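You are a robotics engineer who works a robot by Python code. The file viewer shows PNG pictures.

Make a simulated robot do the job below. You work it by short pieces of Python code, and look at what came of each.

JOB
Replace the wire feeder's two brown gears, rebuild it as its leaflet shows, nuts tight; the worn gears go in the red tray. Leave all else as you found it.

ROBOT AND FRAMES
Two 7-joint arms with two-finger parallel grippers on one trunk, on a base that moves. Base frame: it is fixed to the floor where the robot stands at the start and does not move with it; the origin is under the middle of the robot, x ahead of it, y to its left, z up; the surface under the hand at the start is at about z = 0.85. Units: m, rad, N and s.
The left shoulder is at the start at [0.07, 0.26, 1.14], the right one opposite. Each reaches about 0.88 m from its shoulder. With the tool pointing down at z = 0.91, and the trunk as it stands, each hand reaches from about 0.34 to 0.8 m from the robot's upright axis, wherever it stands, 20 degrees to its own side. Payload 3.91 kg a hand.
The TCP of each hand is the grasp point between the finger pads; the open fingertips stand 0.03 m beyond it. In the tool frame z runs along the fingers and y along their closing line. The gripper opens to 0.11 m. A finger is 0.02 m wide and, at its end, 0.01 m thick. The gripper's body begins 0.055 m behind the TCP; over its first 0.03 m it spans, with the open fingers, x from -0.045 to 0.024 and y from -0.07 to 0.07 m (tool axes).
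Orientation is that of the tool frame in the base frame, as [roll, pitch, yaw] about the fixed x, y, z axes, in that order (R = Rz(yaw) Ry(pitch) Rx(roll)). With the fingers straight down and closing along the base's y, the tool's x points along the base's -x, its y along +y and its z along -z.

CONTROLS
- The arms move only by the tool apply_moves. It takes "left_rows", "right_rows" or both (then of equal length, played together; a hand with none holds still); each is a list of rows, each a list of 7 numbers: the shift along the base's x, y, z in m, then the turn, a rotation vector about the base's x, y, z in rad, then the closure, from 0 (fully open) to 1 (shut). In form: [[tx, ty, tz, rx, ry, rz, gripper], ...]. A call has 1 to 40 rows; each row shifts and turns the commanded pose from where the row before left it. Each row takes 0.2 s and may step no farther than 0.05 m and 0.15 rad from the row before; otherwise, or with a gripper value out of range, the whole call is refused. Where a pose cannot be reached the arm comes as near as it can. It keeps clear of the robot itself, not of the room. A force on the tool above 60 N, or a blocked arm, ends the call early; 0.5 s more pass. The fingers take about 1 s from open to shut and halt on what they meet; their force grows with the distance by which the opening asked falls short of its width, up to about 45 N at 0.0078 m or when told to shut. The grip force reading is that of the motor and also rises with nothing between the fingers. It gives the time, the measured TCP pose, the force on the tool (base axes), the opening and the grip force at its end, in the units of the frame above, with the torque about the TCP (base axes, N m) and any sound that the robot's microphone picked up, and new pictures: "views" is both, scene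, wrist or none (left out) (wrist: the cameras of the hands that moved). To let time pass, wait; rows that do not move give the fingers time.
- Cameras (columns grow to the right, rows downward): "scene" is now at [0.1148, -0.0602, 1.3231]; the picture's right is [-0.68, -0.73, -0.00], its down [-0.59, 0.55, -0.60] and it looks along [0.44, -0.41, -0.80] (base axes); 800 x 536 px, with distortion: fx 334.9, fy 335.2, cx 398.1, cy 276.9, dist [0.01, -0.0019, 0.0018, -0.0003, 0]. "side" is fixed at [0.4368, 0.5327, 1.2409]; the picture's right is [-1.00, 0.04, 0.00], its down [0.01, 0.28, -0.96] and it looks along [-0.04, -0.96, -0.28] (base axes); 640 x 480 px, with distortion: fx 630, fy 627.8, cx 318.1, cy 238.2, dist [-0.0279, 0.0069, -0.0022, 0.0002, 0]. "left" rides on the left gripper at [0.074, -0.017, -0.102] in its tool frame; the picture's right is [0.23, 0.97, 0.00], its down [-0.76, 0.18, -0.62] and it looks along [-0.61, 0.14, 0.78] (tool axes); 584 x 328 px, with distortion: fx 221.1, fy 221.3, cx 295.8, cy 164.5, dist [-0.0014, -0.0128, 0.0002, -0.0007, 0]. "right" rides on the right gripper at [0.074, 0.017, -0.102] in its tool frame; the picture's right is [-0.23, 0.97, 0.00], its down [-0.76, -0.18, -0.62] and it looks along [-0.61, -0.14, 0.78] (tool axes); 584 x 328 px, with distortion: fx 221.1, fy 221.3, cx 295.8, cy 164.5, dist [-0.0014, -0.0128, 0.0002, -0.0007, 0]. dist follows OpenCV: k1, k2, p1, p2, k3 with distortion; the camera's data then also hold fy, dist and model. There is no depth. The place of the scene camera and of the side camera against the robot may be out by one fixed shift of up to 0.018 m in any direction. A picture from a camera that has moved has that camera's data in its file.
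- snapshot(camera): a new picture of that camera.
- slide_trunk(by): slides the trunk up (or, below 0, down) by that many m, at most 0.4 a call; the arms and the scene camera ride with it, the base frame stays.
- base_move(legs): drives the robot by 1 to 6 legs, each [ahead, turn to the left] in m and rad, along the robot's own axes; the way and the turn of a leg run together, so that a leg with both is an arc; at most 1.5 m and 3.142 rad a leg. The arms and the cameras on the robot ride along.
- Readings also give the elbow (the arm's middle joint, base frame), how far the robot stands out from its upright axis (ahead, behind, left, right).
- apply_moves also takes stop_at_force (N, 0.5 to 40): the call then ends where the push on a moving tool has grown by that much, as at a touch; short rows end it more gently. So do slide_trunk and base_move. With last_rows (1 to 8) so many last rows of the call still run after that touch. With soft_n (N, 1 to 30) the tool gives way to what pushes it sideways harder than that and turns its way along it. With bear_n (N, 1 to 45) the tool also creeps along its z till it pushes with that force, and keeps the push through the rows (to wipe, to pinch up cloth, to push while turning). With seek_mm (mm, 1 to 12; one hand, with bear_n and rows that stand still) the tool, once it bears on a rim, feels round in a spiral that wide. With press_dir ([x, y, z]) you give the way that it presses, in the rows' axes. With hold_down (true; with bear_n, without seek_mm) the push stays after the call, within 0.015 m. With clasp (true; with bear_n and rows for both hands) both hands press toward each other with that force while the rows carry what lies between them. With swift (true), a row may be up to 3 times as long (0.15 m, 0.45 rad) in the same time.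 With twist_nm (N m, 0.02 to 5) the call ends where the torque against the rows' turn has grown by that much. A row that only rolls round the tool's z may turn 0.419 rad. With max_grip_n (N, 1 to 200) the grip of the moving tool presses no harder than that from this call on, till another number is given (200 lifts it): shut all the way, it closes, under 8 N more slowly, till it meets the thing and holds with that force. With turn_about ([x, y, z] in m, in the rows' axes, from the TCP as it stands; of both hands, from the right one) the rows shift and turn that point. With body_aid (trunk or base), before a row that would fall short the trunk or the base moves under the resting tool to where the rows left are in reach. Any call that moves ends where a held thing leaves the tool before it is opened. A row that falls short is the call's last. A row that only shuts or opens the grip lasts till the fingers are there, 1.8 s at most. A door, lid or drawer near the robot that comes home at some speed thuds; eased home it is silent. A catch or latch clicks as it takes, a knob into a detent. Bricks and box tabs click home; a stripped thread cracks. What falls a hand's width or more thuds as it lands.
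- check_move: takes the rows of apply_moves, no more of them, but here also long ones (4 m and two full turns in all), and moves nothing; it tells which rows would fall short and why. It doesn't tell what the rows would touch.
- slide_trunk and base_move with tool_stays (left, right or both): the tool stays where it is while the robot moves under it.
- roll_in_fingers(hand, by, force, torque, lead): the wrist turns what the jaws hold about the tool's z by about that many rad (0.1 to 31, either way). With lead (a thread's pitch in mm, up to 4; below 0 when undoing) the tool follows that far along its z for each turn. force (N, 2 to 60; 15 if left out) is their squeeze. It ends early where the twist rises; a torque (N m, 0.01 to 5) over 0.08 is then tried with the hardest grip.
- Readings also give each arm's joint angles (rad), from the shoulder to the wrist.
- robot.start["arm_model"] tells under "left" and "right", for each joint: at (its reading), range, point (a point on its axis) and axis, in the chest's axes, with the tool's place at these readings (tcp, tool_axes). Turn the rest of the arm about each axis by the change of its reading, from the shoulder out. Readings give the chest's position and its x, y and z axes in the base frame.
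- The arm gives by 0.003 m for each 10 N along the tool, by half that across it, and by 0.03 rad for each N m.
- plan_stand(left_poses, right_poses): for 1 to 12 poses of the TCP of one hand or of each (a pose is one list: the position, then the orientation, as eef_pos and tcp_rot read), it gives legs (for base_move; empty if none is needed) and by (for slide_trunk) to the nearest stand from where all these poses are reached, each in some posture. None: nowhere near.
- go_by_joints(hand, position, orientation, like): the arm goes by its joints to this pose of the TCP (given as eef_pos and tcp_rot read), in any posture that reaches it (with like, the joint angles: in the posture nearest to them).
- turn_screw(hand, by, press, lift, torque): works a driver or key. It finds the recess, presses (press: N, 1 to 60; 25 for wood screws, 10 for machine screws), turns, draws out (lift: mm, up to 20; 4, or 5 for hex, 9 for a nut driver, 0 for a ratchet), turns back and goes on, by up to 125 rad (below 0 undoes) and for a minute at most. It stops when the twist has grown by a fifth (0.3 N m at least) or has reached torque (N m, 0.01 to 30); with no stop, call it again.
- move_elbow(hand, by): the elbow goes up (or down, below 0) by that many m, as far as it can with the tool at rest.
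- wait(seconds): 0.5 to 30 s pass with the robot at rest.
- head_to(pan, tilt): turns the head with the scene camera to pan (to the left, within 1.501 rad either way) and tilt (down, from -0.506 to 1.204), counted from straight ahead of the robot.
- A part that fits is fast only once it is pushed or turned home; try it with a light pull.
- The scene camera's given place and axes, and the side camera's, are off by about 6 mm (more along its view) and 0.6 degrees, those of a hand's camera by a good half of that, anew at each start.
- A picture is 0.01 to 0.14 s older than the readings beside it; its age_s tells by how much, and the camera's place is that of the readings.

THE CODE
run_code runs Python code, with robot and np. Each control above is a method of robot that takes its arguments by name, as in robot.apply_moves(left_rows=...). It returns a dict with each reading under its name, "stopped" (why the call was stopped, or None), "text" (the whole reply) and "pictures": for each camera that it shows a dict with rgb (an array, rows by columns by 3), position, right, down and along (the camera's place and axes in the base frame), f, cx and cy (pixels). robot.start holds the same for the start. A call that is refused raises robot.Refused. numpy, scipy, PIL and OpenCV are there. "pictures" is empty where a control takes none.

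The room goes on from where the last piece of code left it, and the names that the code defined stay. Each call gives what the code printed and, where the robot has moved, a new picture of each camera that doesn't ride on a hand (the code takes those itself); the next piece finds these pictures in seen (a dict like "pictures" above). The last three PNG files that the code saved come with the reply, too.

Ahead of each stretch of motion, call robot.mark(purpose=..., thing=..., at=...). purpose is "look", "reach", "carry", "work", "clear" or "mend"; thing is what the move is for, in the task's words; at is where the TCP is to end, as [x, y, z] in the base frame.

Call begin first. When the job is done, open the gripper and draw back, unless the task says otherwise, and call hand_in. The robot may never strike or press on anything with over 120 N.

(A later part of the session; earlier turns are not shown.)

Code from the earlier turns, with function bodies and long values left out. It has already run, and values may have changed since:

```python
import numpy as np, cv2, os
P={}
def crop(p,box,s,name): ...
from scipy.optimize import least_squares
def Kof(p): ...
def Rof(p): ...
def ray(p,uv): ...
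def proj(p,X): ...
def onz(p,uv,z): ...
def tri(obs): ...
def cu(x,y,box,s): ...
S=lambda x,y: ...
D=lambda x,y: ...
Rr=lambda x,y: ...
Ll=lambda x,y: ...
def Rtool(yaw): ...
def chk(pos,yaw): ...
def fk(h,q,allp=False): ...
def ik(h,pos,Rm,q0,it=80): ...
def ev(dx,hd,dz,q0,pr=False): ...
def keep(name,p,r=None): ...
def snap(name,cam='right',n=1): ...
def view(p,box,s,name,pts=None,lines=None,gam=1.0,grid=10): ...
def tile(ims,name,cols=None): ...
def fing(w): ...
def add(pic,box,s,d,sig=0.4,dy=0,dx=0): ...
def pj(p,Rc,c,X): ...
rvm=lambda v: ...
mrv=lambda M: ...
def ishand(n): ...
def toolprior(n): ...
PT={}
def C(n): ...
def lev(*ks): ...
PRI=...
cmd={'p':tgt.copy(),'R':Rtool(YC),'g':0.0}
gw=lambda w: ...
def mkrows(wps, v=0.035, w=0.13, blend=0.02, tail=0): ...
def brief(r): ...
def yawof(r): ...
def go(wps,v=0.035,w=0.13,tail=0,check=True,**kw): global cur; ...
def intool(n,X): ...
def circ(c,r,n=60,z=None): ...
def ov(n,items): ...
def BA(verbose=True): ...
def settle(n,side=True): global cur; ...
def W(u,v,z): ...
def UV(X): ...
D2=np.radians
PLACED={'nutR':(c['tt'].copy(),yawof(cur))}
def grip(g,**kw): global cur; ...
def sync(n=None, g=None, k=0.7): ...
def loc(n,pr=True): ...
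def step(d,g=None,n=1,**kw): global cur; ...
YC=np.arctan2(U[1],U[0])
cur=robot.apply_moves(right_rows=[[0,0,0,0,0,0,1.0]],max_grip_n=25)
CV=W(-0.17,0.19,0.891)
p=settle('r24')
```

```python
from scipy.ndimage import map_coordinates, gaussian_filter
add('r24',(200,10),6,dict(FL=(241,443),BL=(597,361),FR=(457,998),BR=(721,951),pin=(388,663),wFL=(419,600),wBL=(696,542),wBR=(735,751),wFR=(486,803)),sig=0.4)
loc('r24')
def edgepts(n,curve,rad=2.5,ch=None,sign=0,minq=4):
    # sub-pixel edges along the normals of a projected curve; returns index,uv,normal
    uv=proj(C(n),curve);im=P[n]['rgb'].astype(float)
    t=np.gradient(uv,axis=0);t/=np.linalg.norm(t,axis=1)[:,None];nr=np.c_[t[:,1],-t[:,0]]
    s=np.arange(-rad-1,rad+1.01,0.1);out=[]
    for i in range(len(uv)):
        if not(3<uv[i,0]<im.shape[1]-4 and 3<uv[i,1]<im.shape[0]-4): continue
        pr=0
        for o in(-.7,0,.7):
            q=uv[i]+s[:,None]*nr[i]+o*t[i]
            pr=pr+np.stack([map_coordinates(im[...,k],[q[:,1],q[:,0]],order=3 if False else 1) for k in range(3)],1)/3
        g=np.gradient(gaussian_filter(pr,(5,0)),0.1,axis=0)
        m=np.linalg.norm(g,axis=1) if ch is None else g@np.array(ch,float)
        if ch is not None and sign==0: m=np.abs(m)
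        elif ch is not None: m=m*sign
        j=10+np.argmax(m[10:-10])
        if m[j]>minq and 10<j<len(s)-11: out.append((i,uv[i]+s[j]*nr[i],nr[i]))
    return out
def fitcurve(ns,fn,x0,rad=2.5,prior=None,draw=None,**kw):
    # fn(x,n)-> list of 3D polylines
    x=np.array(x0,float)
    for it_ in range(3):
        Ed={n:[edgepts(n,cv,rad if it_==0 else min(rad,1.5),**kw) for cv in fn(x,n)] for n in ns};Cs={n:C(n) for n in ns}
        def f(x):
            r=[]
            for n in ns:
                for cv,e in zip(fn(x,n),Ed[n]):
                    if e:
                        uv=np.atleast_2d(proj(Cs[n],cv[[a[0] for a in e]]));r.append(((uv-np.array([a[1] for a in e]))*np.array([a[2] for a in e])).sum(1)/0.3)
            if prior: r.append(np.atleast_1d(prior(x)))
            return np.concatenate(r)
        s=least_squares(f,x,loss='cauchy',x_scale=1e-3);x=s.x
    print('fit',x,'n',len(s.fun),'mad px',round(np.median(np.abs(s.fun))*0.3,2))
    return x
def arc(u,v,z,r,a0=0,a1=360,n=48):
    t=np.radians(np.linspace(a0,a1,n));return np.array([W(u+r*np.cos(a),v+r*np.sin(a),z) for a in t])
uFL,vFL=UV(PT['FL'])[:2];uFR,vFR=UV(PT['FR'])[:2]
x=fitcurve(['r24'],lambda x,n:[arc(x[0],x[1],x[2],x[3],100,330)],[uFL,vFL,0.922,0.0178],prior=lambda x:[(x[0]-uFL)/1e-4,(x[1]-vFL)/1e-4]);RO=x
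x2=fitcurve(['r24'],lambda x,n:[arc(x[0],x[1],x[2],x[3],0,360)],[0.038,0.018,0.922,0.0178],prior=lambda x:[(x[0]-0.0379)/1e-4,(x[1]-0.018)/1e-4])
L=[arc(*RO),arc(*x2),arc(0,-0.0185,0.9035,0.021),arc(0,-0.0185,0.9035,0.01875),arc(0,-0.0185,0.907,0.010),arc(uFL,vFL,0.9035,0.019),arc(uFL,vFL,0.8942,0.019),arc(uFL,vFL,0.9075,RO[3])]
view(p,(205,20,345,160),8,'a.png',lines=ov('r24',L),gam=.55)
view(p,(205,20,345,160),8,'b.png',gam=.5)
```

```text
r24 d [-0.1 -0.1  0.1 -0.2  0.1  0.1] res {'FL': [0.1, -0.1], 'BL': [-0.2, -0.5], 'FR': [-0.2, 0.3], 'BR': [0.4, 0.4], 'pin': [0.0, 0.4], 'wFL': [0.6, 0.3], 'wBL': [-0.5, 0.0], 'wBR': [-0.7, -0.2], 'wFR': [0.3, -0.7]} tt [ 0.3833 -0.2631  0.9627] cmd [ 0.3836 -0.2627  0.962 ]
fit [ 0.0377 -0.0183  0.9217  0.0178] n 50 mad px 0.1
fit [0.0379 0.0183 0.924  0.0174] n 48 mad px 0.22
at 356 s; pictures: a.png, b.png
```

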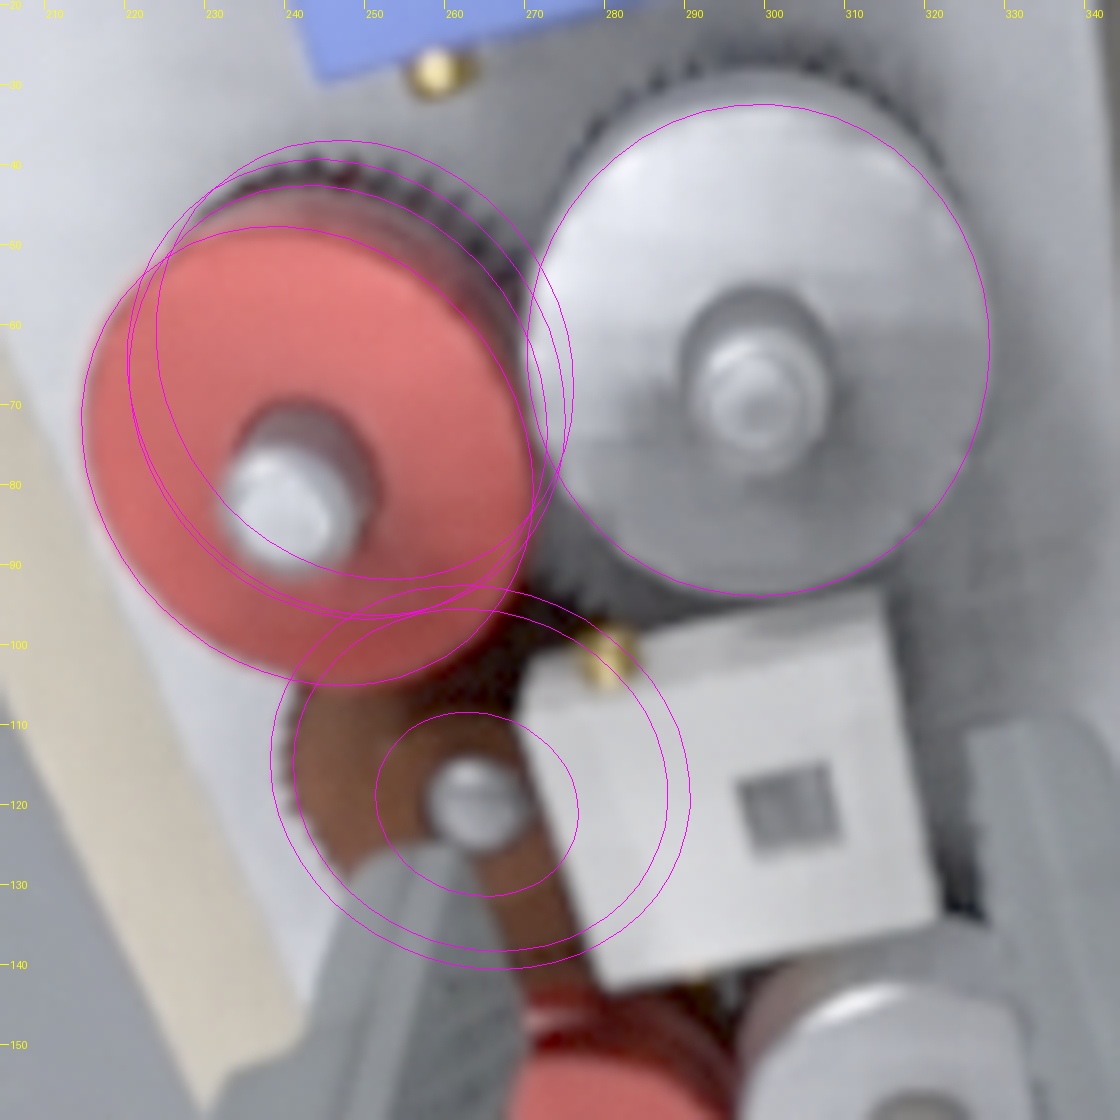

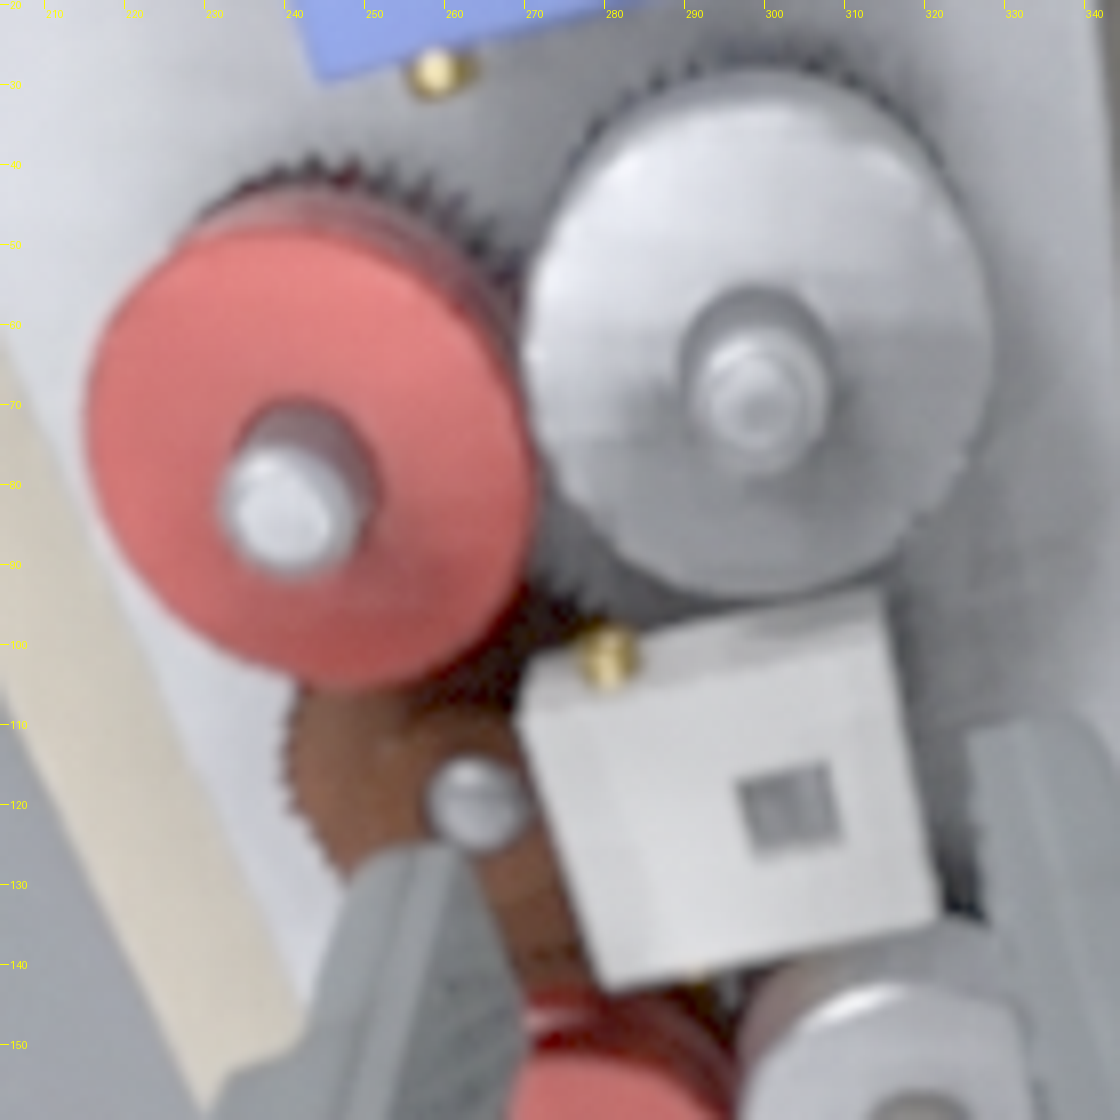

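```python
cmd['p']=C('r24')['tt'].copy();print(UV(cmd['p']))
go([(W(-0.0002,0.0079,0.942),None,gw(0.039))],v=0.012)
cur=robot.apply_moves(right_rows=[[0,0,0,0,0,0,1.0]],max_grip_n=20);cmd['g']=1.0;brief(cur)
p=settle('r25');brief(cur)
view(p,(200,10,400,210),6,'a.png',pts=[proj(C('r25'),PT[k]) for k in PT],gam=.7)
WB=W(0.04,0.115,0.901)
robot.mark(purpose='carry',thing='white wire guide to the mat',at=WB.tolist())
go([(cmd['p']+[0,0,0.036],None,None)],v=0.005,stop_at_force=8)
p=settle('r26');brief(cur)
view(p,(200,10,400,210),6,'b.png',pts=[proj(C('r26'),PT[k]) for k in PT],gam=.7)
view(P['side_r26'],(295,255,385,375),9,'c.png',gam=.7)
```

```text
[-0.0005  0.0078  0.9627]
t 357.5 stop None p [0.3825, -0.2635, 0.943] yaw 253.5 tilt [-0.001  0.001] F [0.0, 0.1, -0.2] T [0.02, 0.0, -0.04] w 0.0398 gf 0.0 q [1.484, 0.691, -2.016, 2.169, -1.18, -0.332, -1.428]
  > right joints allow a turn about the tool's z of: [4.363, -1.571]
t 358.5 stop None p [0.3824, -0.2633, 0.9427] yaw 253.9 tilt [-0.002  0.002] F [0.3, 0.1, 0.4] T [0.01, 0.02, -0.01] w 0.0316 gf 16.9 q [1.482, 0.691, -2.016, 2.169, -1.18, -0.332, -1.436]
  > right joints allow a turn about the tool's z of: [4.363, -1.571]
t 359.0 stop None p [0.3823, -0.2633, 0.9427] yaw 253.9 tilt [-0.002  0.002] F [0.5, 0.4, 0.4] T [-0.02, 0.0, -0.02] w 0.0316 gf 17.2 q [1.482, 0.691, -2.016, 2.169, -1.18, -0.332, -1.436]
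t 361.2 stop None p [0.3829, -0.2636, 0.9769] yaw 253.9 tilt [-0.002  0.002] F [0.0, -0.4, -0.2] T [0.0, -0.03, -0.01] w 0.0316 gf 16.4 q [1.571, 0.698, -2.011, 2.239, -1.215, -0.267, -1.37]
  > right joints allow a turn about the tool's z of: [4.363, -1.571]
t 361.7 stop None p [0.3829, -0.2635, 0.9769] yaw 253.9 tilt [-0.002  0.002] F [0.1, -0.7, -0.2] T [0.01, 0.0, -0.05] w 0.0316 gf 16.9 q [1.571, 0.698, -2.011, 2.239, -1.215, -0.267, -1.37]
at 362 s; pictures: scene, side, a.png, b.png, c.png
```

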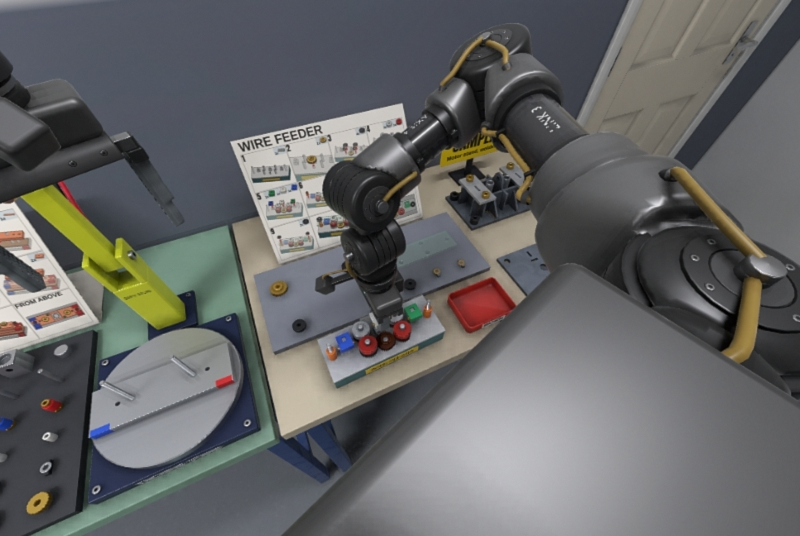

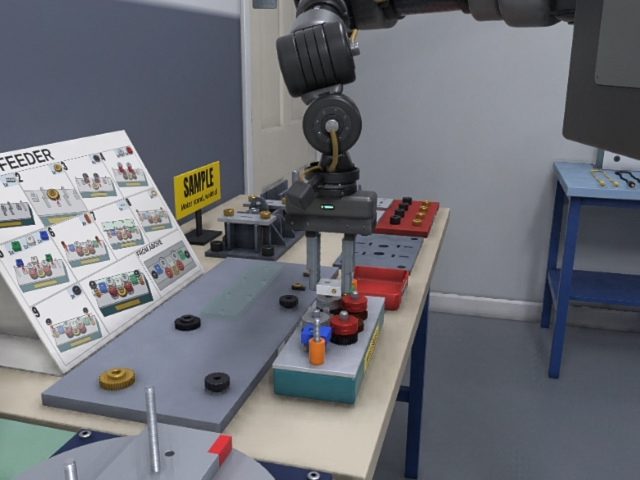

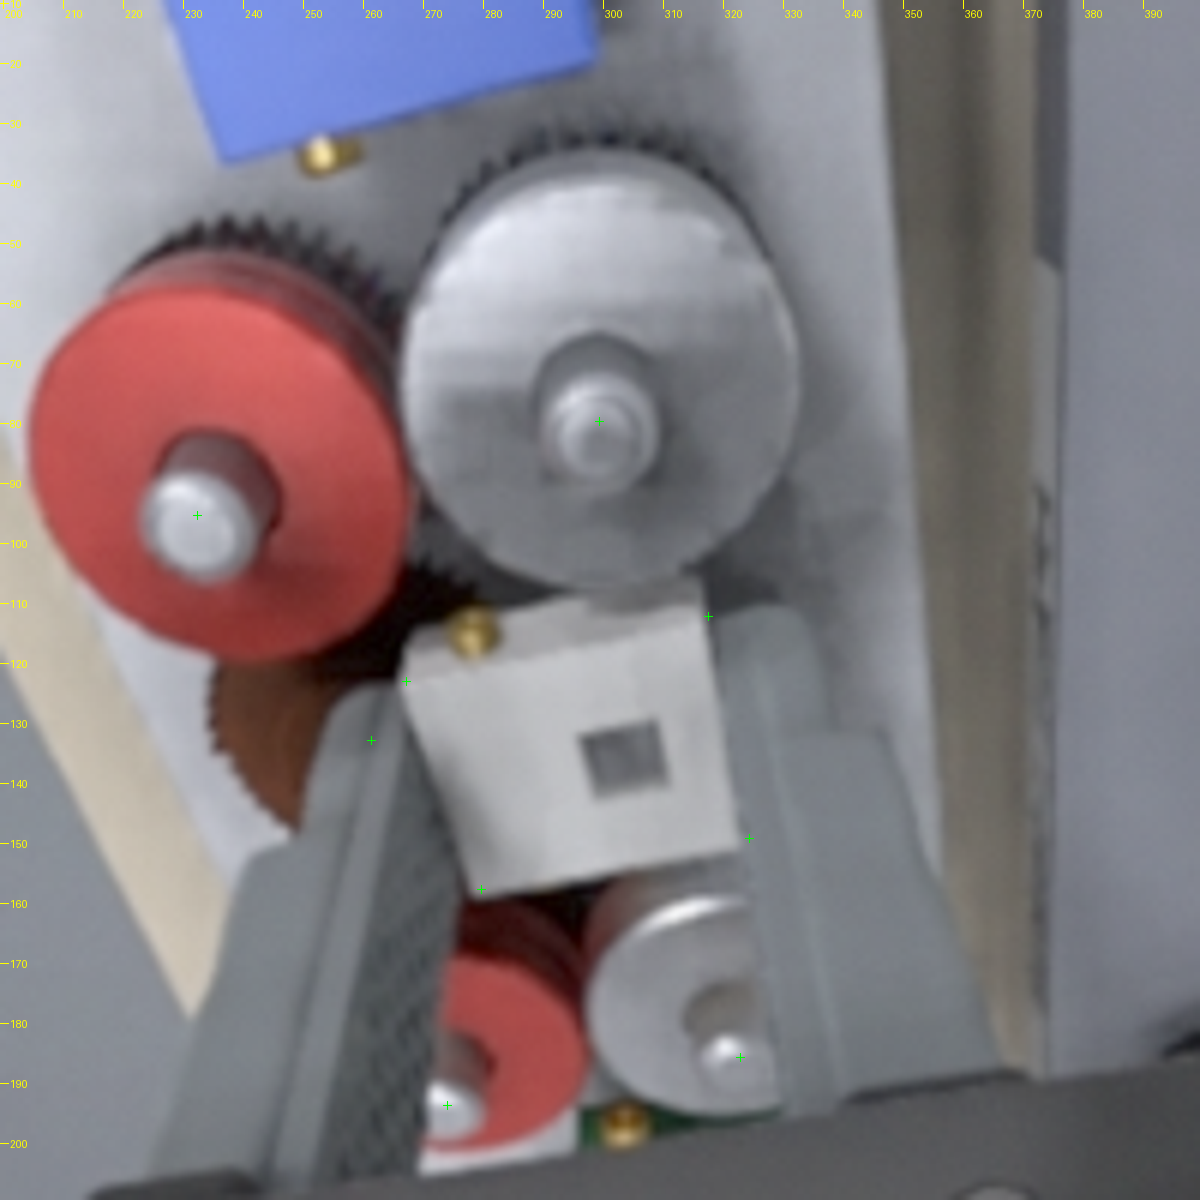

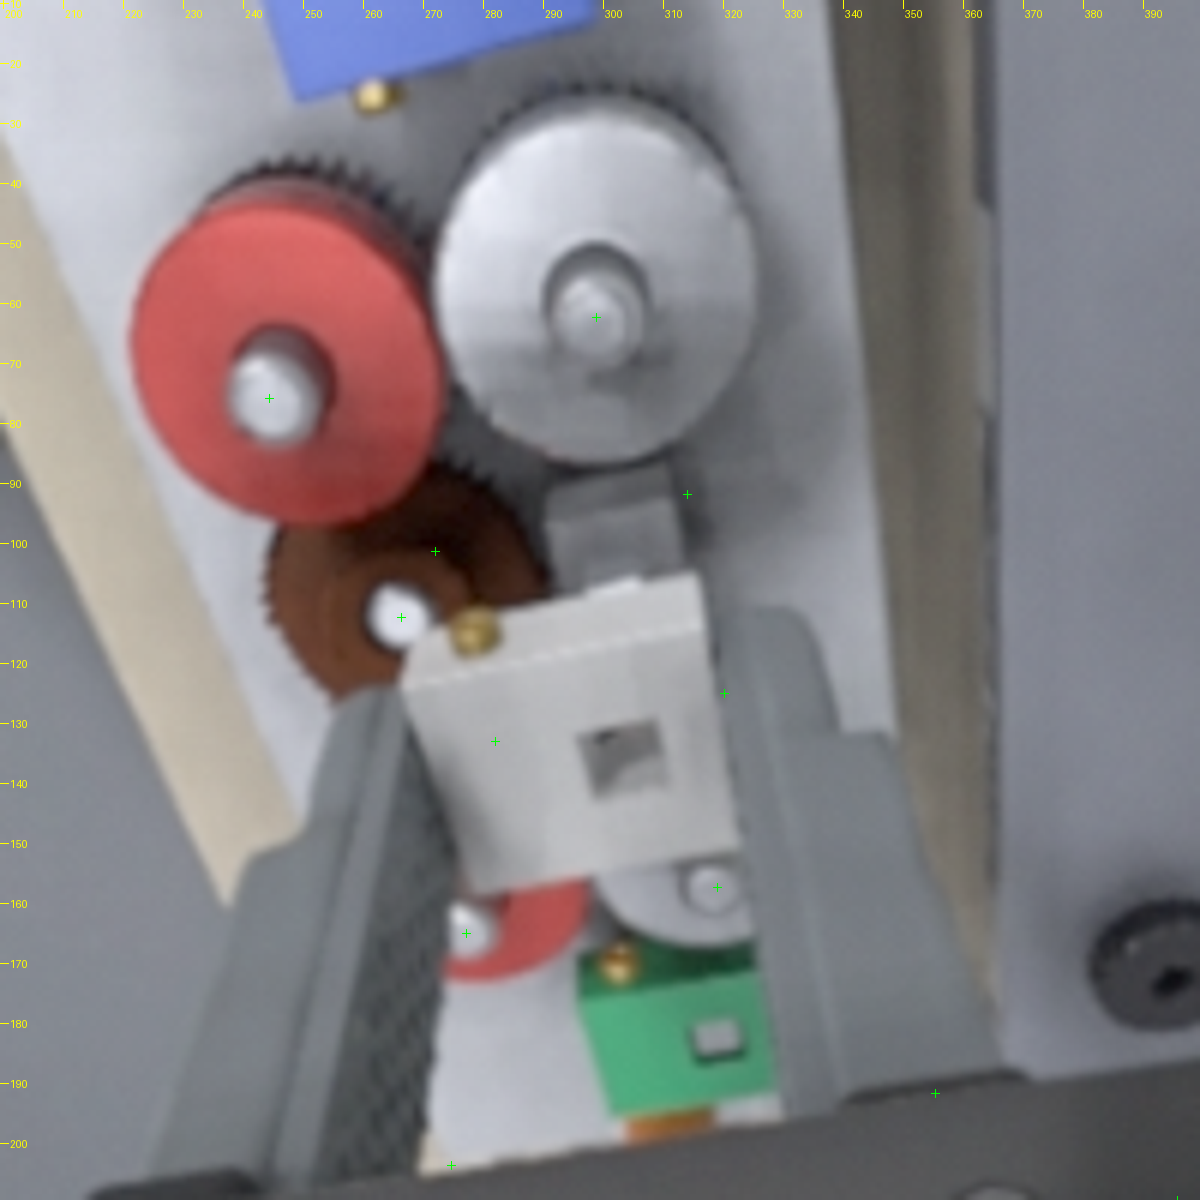

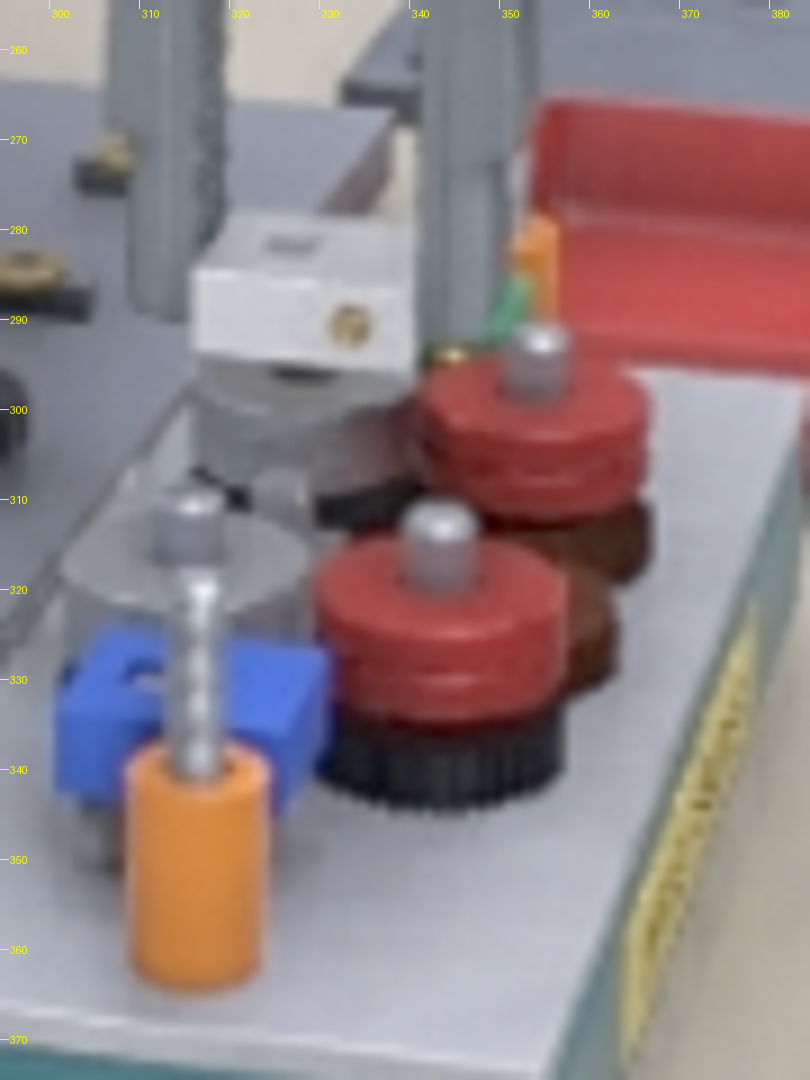

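```python
add('r25',(200,10),6,dict(FL=(198,520),BL=(597,436),FR=(447,1110)),sig=0.4);loc('r25')
add('r26',(200,10),6,dict(FL=(271,398),BL=(596,317),pin=(400,617),BR=(714,888)),sig=0.4);loc('r26')
cmd['p']=C('r26')['tt'].copy()
WB=W(0.025,0.115,0.901)
robot.mark(purpose='carry',thing='white wire guide to the mat',at=WB.tolist())
go([(W(0.008,0.05,0.98),None,None),(W(0.022,0.105,0.95),None,None),(W(0.025,0.115,0.925),None,None),(W(0.025,0.115,0.905),None,None)],v=0.03)
go([(W(0.025,0.115,0.895),None,None)],v=0.0015,stop_at_force=3)
p=settle('r27');brief(cur)
view(p,(0,0,584,230),2.5,'a.png',gam=.8)
view(P['side_r27'],(190,300,290,400),8,'b.png',gam=.8)
```

```text
r25 d [ 0.4  0.5 -0.1  0.1  0.   0. ] res {'FL': [-0.1, 0.5], 'BL': [0.2, -1.1], 'FR': [-0.1, -0.1]} tt [ 0.3832 -0.2627  0.9426] cmd [ 0.3835 -0.2629  0.978 ]
r26 d [ 0.1 -0.   0.1  0.  -0.   0.2] res {'FL': [-0.4, -0.0], 'BL': [-0.1, 0.1], 'pin': [0.2, 0.0], 'BR': [0.5, -0.2]} tt [ 0.3831 -0.2633  0.9768] cmd [ 0.3835 -0.2629  0.978 ]
t 363.6 stop None p [0.4949, -0.2686, 0.9054] yaw 254.0 tilt [-0.002  0.004] F [-0.4, 0.5, -0.5] T [-0.01, -0.03, 0.0] w 0.0316 gf 17.0 q [1.442, 0.586, -2.019, 1.672, -1.059, -0.157, -1.796]
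  > right joints allow a turn about the tool's z of: [4.887, -1.396]
t 365.9 stop stopped in row 9 (right hand): the force on the tool changed by as much as was asked; the commanded pose now lies on the row's line, as far along as the tool got p [0.4928, -0.2673, 0.8985] yaw 254.0 tilt [-0.002  0.002] F [0.3, -0.5, 0.1] T [0.0, 0.01, 0.0] w 0.0316 gf 16.9 q [1.428, 0.583, -2.019, 1.66, -1.052, -0.161, -1.801]
  > right joints allow a turn about the tool's z of: [4.887, -1.396]
  > stopped in row 9 (right hand): the force on the tool changed by as much as was asked; the commanded pose now lies on the row's line, as far along as the tool got
t 366.4 stop None p [0.4928, -0.2674, 0.8985] yaw 253.9 tilt [-0.002  0.004] F [0.6, 0.6, 0.8] T [0.02, -0.02, -0.01] w 0.0316 gf 16.9 q [1.428, 0.583, -2.019, 1.66, -1.052, -0.162, -1.801]
at 366 s; pictures: scene, side, a.png, b.png
```

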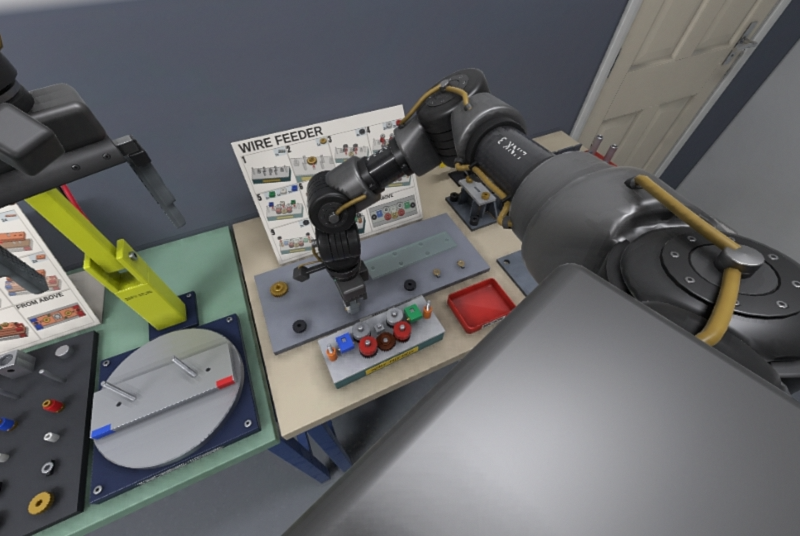

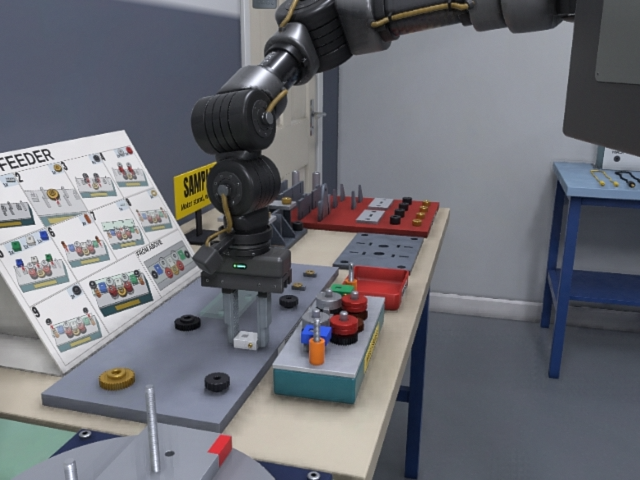

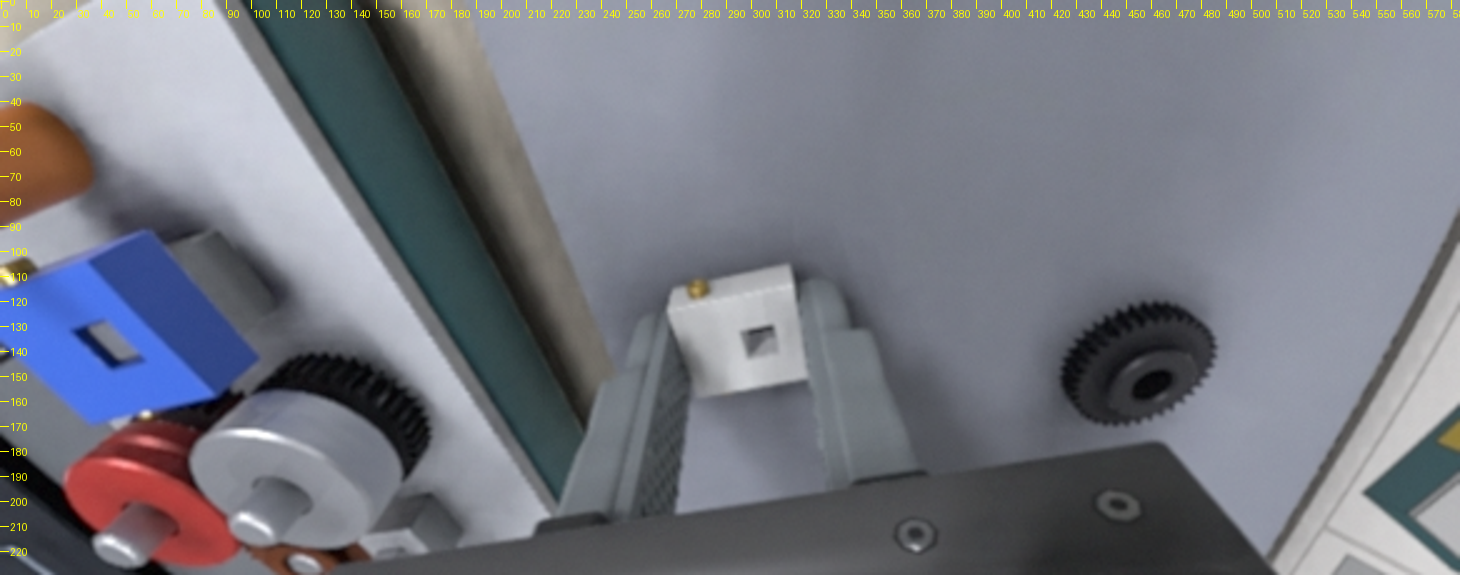

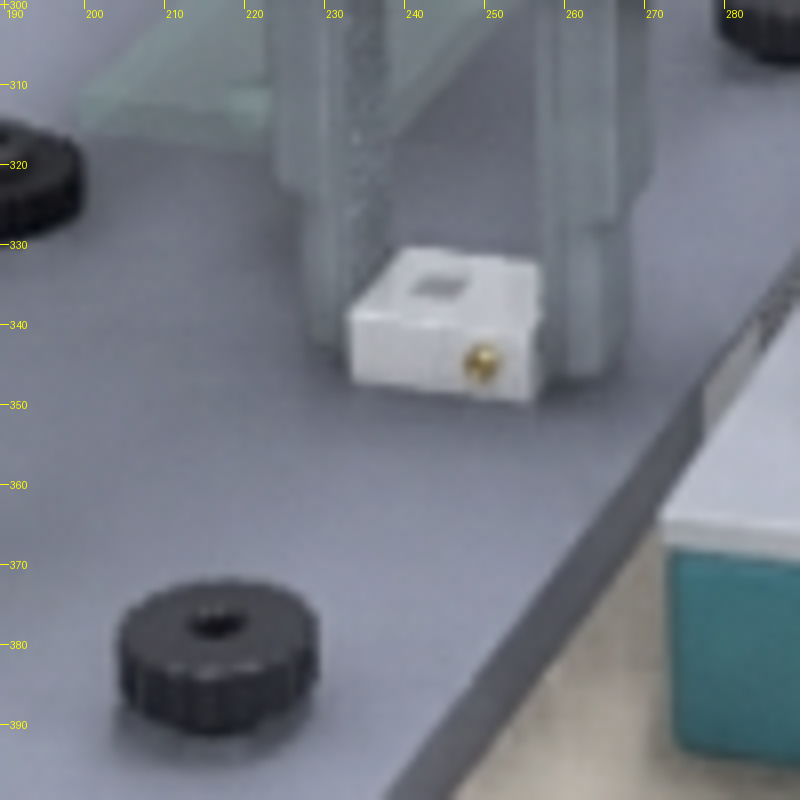

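```python
add('r27',(0,0),2.5,dict(FL=(117,551),BL=(251,529),pin=(305,562)),sig=0.8);loc('r27')
view(p,(415,110,500,185),12,'a.png',gam=.5)
view(P['side_r23'],(168,305,208,335),24,'b.png',gam=.5)
view(P['side_r23'],(92,360,142,398),20,'c.png',gam=.8)
```

```text
r27 d [ 0.2 -0.1 -0.2 -0.1  0.   0. ] res {'FL': [-0.4, -0.2], 'BL': [0.5, -0.4], 'pin': [0.4, 0.8]} tt [ 0.4935 -0.2676  0.8988] cmd [ 0.4928 -0.2673  0.8985]
at 366 s; pictures: a.png, b.png, c.png
```

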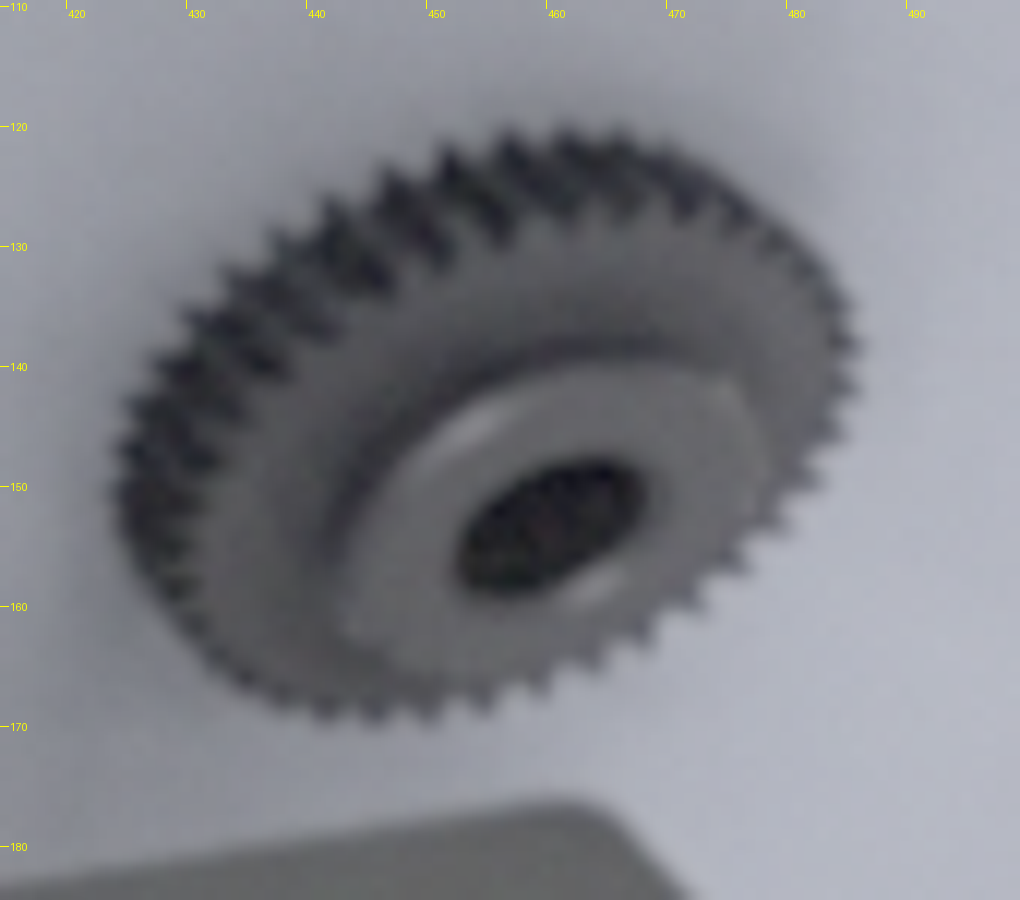

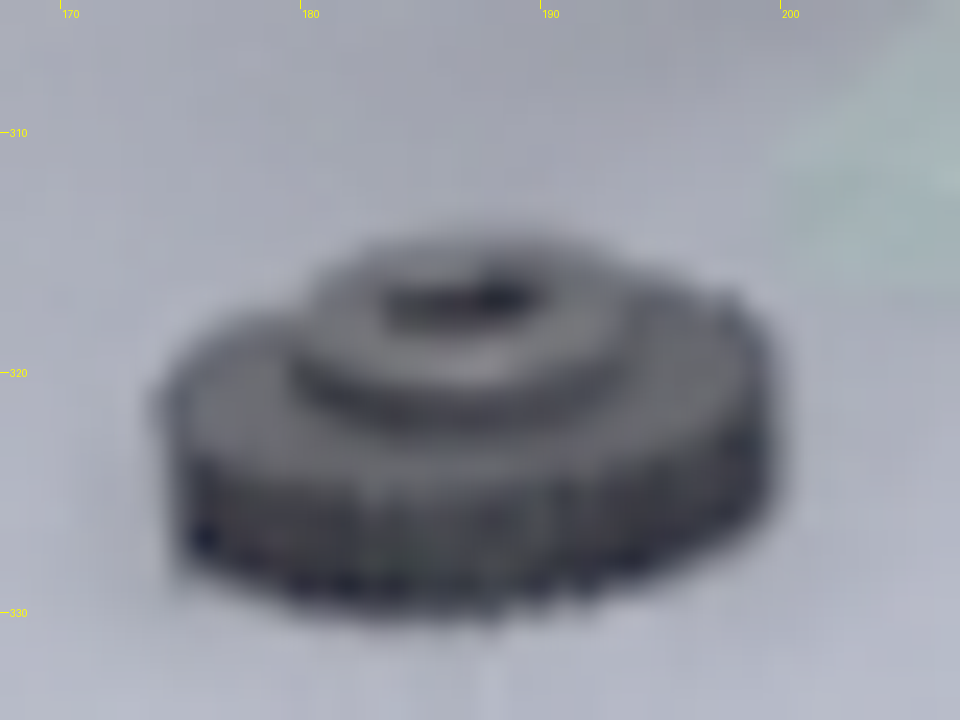

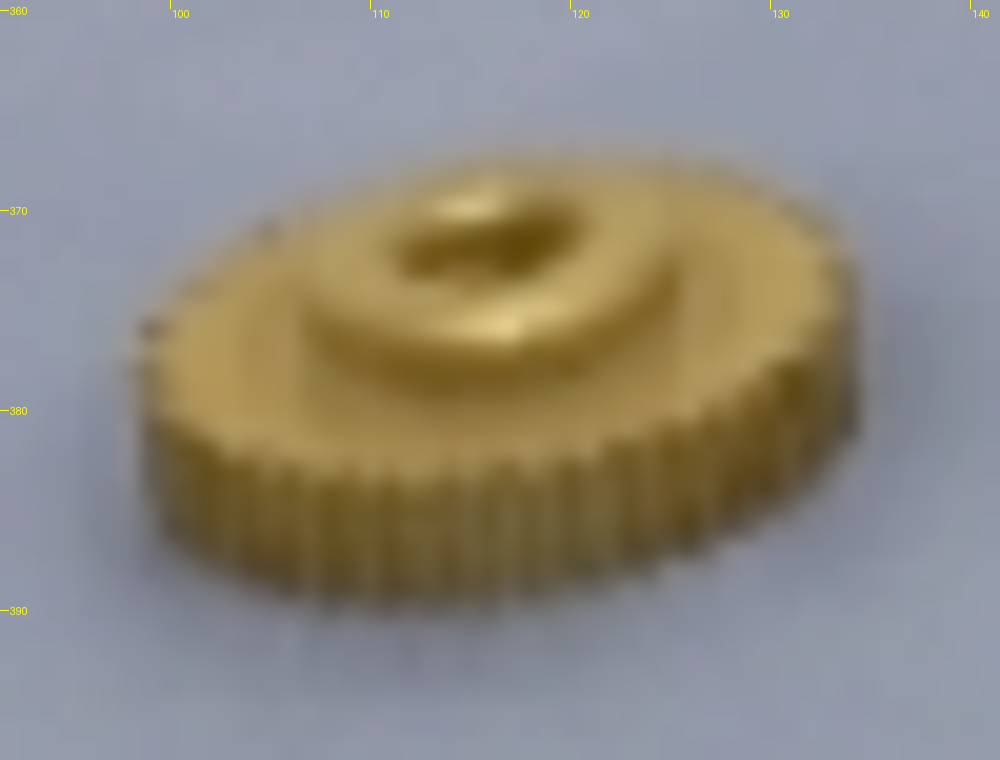

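```python
add('r27',(415,110),12,dict(black=(551,528)),sig=0.5)
sync('r27',k=0);PLACED['white']=(cmd['p'].copy(),yawof(cur))
robot.mark(purpose='clear',thing='white wire guide',at=[*WB[:2],0.93])
grip(gw(0.042))
YFR=YC+D2(70);uFR,vFR=UV(PT['FR'])[:2]
robot.mark(purpose='reach',thing='right red roller',at=W(uFR,vFR,0.941).tolist())
go([(cmd['p']+[0,0,0.022],None,None),(W(0.015,0.09,0.965),YC+D2(160),None),(W(-0.025,0.01,0.99),YC+D2(90),gw(0.043)),(W(uFR,vFR,0.98),YFR,None),(W(uFR,vFR,0.967),None,None)],v=0.035)
p=settle('r28');brief(cur)
view(p,(170,10,400,210),5.5,'a.png',pts=[proj(C('r28'),PT[k]) for k in PT],gam=.7)
```

```text
t 367.2 stop None p [0.493, -0.2675, 0.8983] yaw 253.9 tilt [-0.002  0.004] F [-0.6, -0.2, -0.6] T [0.02, 0.02, -0.03] w 0.0413 gf 0.1 q [1.428, 0.583, -2.021, 1.66, -1.051, -0.161, -1.801]
  > right joints allow a turn about the tool's z of: [4.887, -1.396]
t 371.3 stop None p [0.3489, -0.2925, 0.9665] yaw 143.9 tilt [0.001 0.001] F [0.1, 0.2, 1.2] T [0.02, 0.02, 0.0] w 0.0422 gf 0.1 q [1.529, 0.798, -2.04, 2.33, -1.213, -0.36, 0.532]
  > right joints allow a turn about the tool's z of: [2.443, -3.491]
t 371.8 stop None p [0.3488, -0.2928, 0.9666] yaw 144.0 tilt [0.003 0.   ] F [0.0, -0.1, 0.0] T [0.04, 0.01, 0.0] w 0.0422 gf 0.1 q [1.529, 0.799, -2.04, 2.33, -1.213, -0.36, 0.531]
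at 372 s; pictures: scene, side, a.png
```

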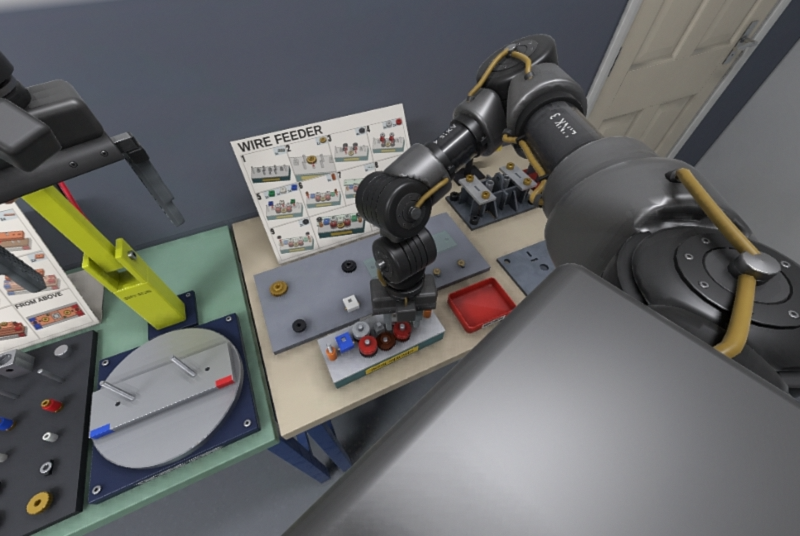

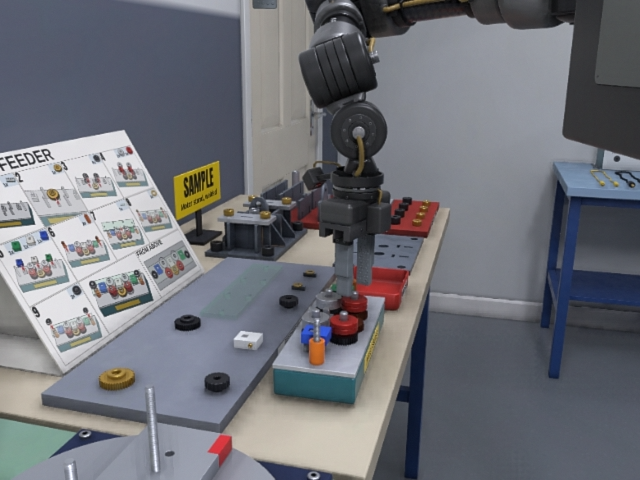

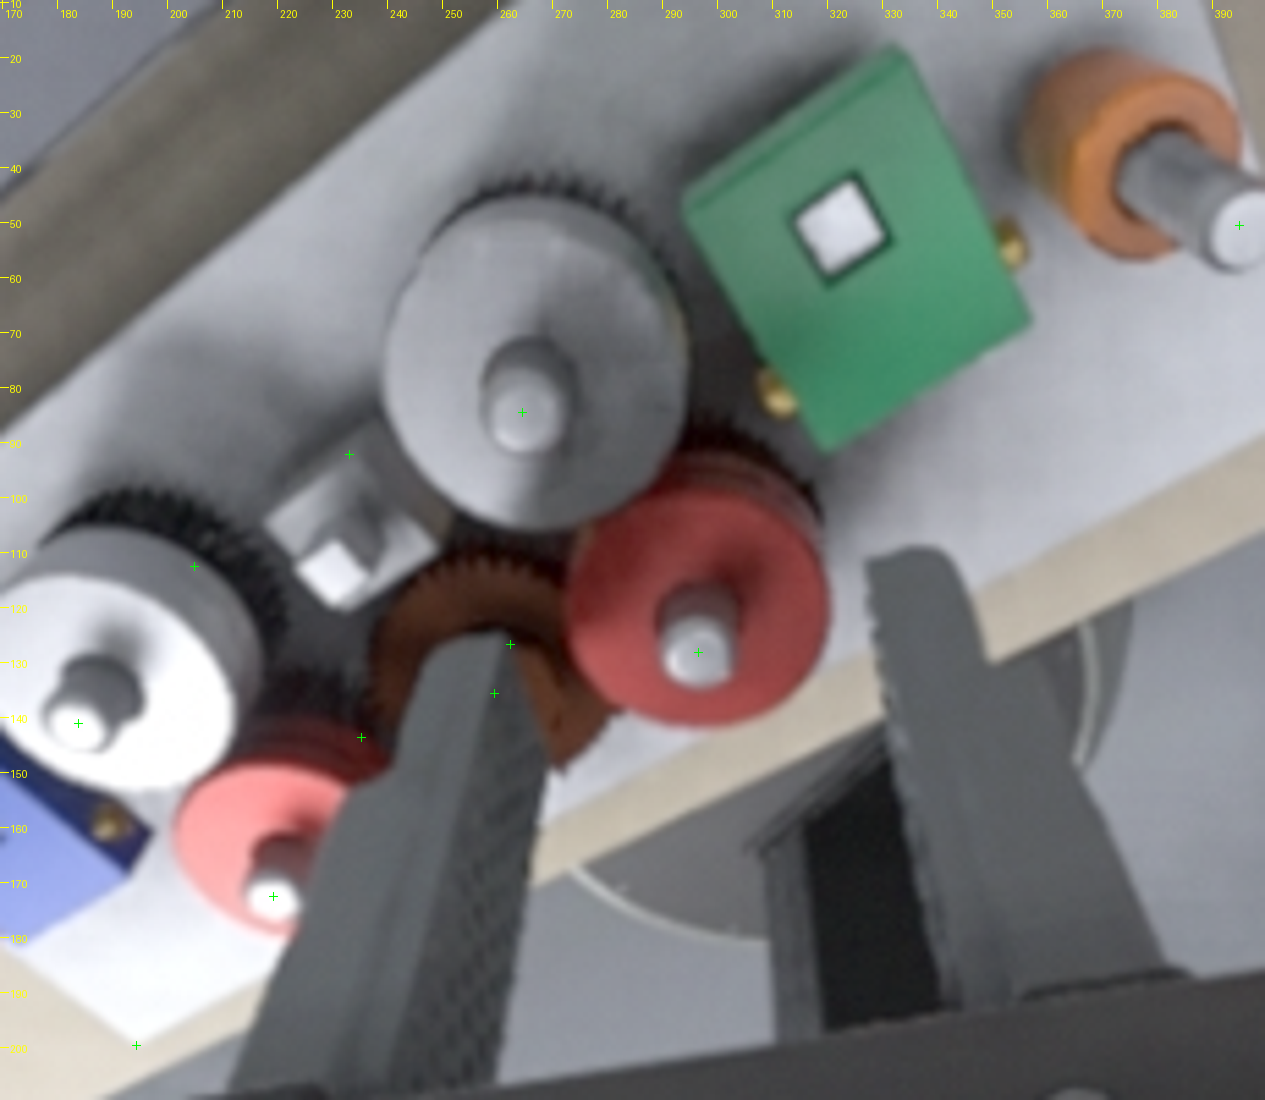

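```python
add('r28',(170,10),5.5,dict(FR=(697,657),BR=(524,418),BL=(76,727),FL=(272,899),studR=(1243,229),cFL=(136,1046),post=(333,572),gBL=(683,213),gBR=(908,66),gFR=(1033,322),gFL=(829,453),gP=(840,227)),sig=0.4)
add('r8',(395,0),7,dict(gBR=(1175,113),gFR=(1077,418),gFL=(828,468),gP=(1008,243),post=(262,388)),sig=0.5)
add('r26',(200,10),6,dict(gFL=(577,999),gFR=(609,1114),gP=(717,1037),bFR=(299,102)),sig=0.4)
add('r24',(200,10),6,dict(gFL=(577,1068),bFR=(271,124),bBR=(600,36),post=(622,668)),sig=0.4)
add('r25',(200,10),6,dict(bFR=(221,166),bBR=(599,68)),sig=0.4)
add('r8',(250,20),8,dict(bFR=(808,639),bBR=(786,319)),sig=0.5)
PRI+= [lev('gBR','gFR','gFL','bFR','bBR','wFR')]
BA(['studR','studL','FR','BR','FL','BL','pin','post','gFL','gP','black'])
O=(PT['studR']+PT['studL'])/2;U=PT['studL']-PT['studR'];U[2]=0;U/=np.linalg.norm(U);V=np.array([U[1],-U[0],0]);YC=np.arctan2(U[1],U[0])
for k in ['FR','FL','pin','post','gFL','gP','black']:print(k,UV(PT[k]))
c=C('r28');print(UV(c['tt']))
for uv in [(264,522),(439,547),(343,612)]:print(UV(onz(c,cu(*uv,(170,10),5.5),0.9095)))
```

```text
cost 76.3 n 312 E [ 0.0802  0.4145 -0.8388  0.1923  6.132   4.2282] sd [0.3057 0.2271 0.5327 1.4394 1.3615 1.1151] fz [-0.3565 -0.3602  0.7659]
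right0 [ 0.5 -0.2  0.5  0.1 -0.3 -0.4] rms 0.18 []
right1 [-0.1  0.3  0.2  0.5  0.1 -0.6] rms 0.27 []
r2 [ 0.4 -0.4 -0.  -0.3 -0.2 -0.1] rms 0.15 []
scene0 [-1.7 -4.1  3.9 -4.4  0.6  4.8] rms 0.23 []
side0 [ -2.8 -15.2   0.   -2.9  -6.7   6.7] rms 0.37 [('wFL', [-1.4, 0.5])]
r3c [-0.4  0.5 -0.1 -0.1 -0.2  0.3] rms 0.21 []
r4 [-0.4  0.1  0.   0.4  0.3 -0. ] rms 0.28 []
r5 [-0.   0.1 -0.2  0.1  0.  -0. ] rms 0.41 []
r8 [-0.3 -0.5 -0.1 -0.  -0.1 -0.5] rms 0.29 []
r12 [-0.3 -0.3  0.2 -0.   0.2  0.2] rms 0.25 []
r17 [ 0.8  0.  -0.2 -0.  -0.   0.1] rms 0.13 []
r20 [-0.4  0.1  0.   0.   0.1 -0.1] rms 0.15 []
r21 [-0.3  0.2  0.4  0.   0.1  0.1] rms 0.14 []
r24 [-0.1 -0.1  0.1 -0.1  0.1 -0.1] rms 0.3 []
r25 [ 0.6  0.5 -0.   0.  -0.  -0.2] rms 0.35 []
r26 [ 0.1 -0.   0.7 -0.1  0.   0.7] rms 0.38 []
r27 [ 0.2 -0.3 -0.1 -0.1 -0.1 -0.1] rms 0.35 []
r28 [ 0.1  0.  -0.6 -0.   0.1  0.2] rms 0.2 []
studR [ 0.3462 -0.3643  0.9499] [0.2 0.2 0.5]
studL [ 0.4055 -0.1568  0.9499] [0.3 0.3 0.6]
FR [ 0.3479 -0.292   0.9315] [0.2 0.2 0.5]
BR [ 0.3827 -0.302   0.9315] [0.2 0.2 0.5]
FL [ 0.3688 -0.2189  0.9316] [0.2 0.2 0.5]
BL [ 0.4036 -0.2291  0.9316] [0.2 0.2 0.5]
pin [ 0.3581 -0.2555  0.907 ] [0.3 0.3 0.7]
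post [ 0.3882 -0.2646  0.9199] [0.3 0.3 0.7]
gFL [ 0.3507 -0.3196  0.9215] [0.3 0.3 0.6]
gP [ 0.367  -0.3383  0.9201] [0.3 0.3 0.7]
black [ 0.5853 -0.3311  0.8799] [0.8 1.2 1.3]
FR [-0.0379 -0.0182  0.9315]
FL [ 0.0381 -0.0182  0.9316]
pin [ 0.     -0.0185  0.907 ]
post [-0.0005  0.013   0.9199]
gFL [-0.0636 -0.008   0.9215]
gP [-0.0772  0.0128  0.9201]
black [-0.0103  0.2207  0.8799]
[-0.0386 -0.0174  0.9662]
[0.0079 0.0216 0.9095]
[-0.01    0.0056  0.9095]
[0.0083 0.0055 0.9095]
at 372 s; pictures: none, as the robot has not moved
```

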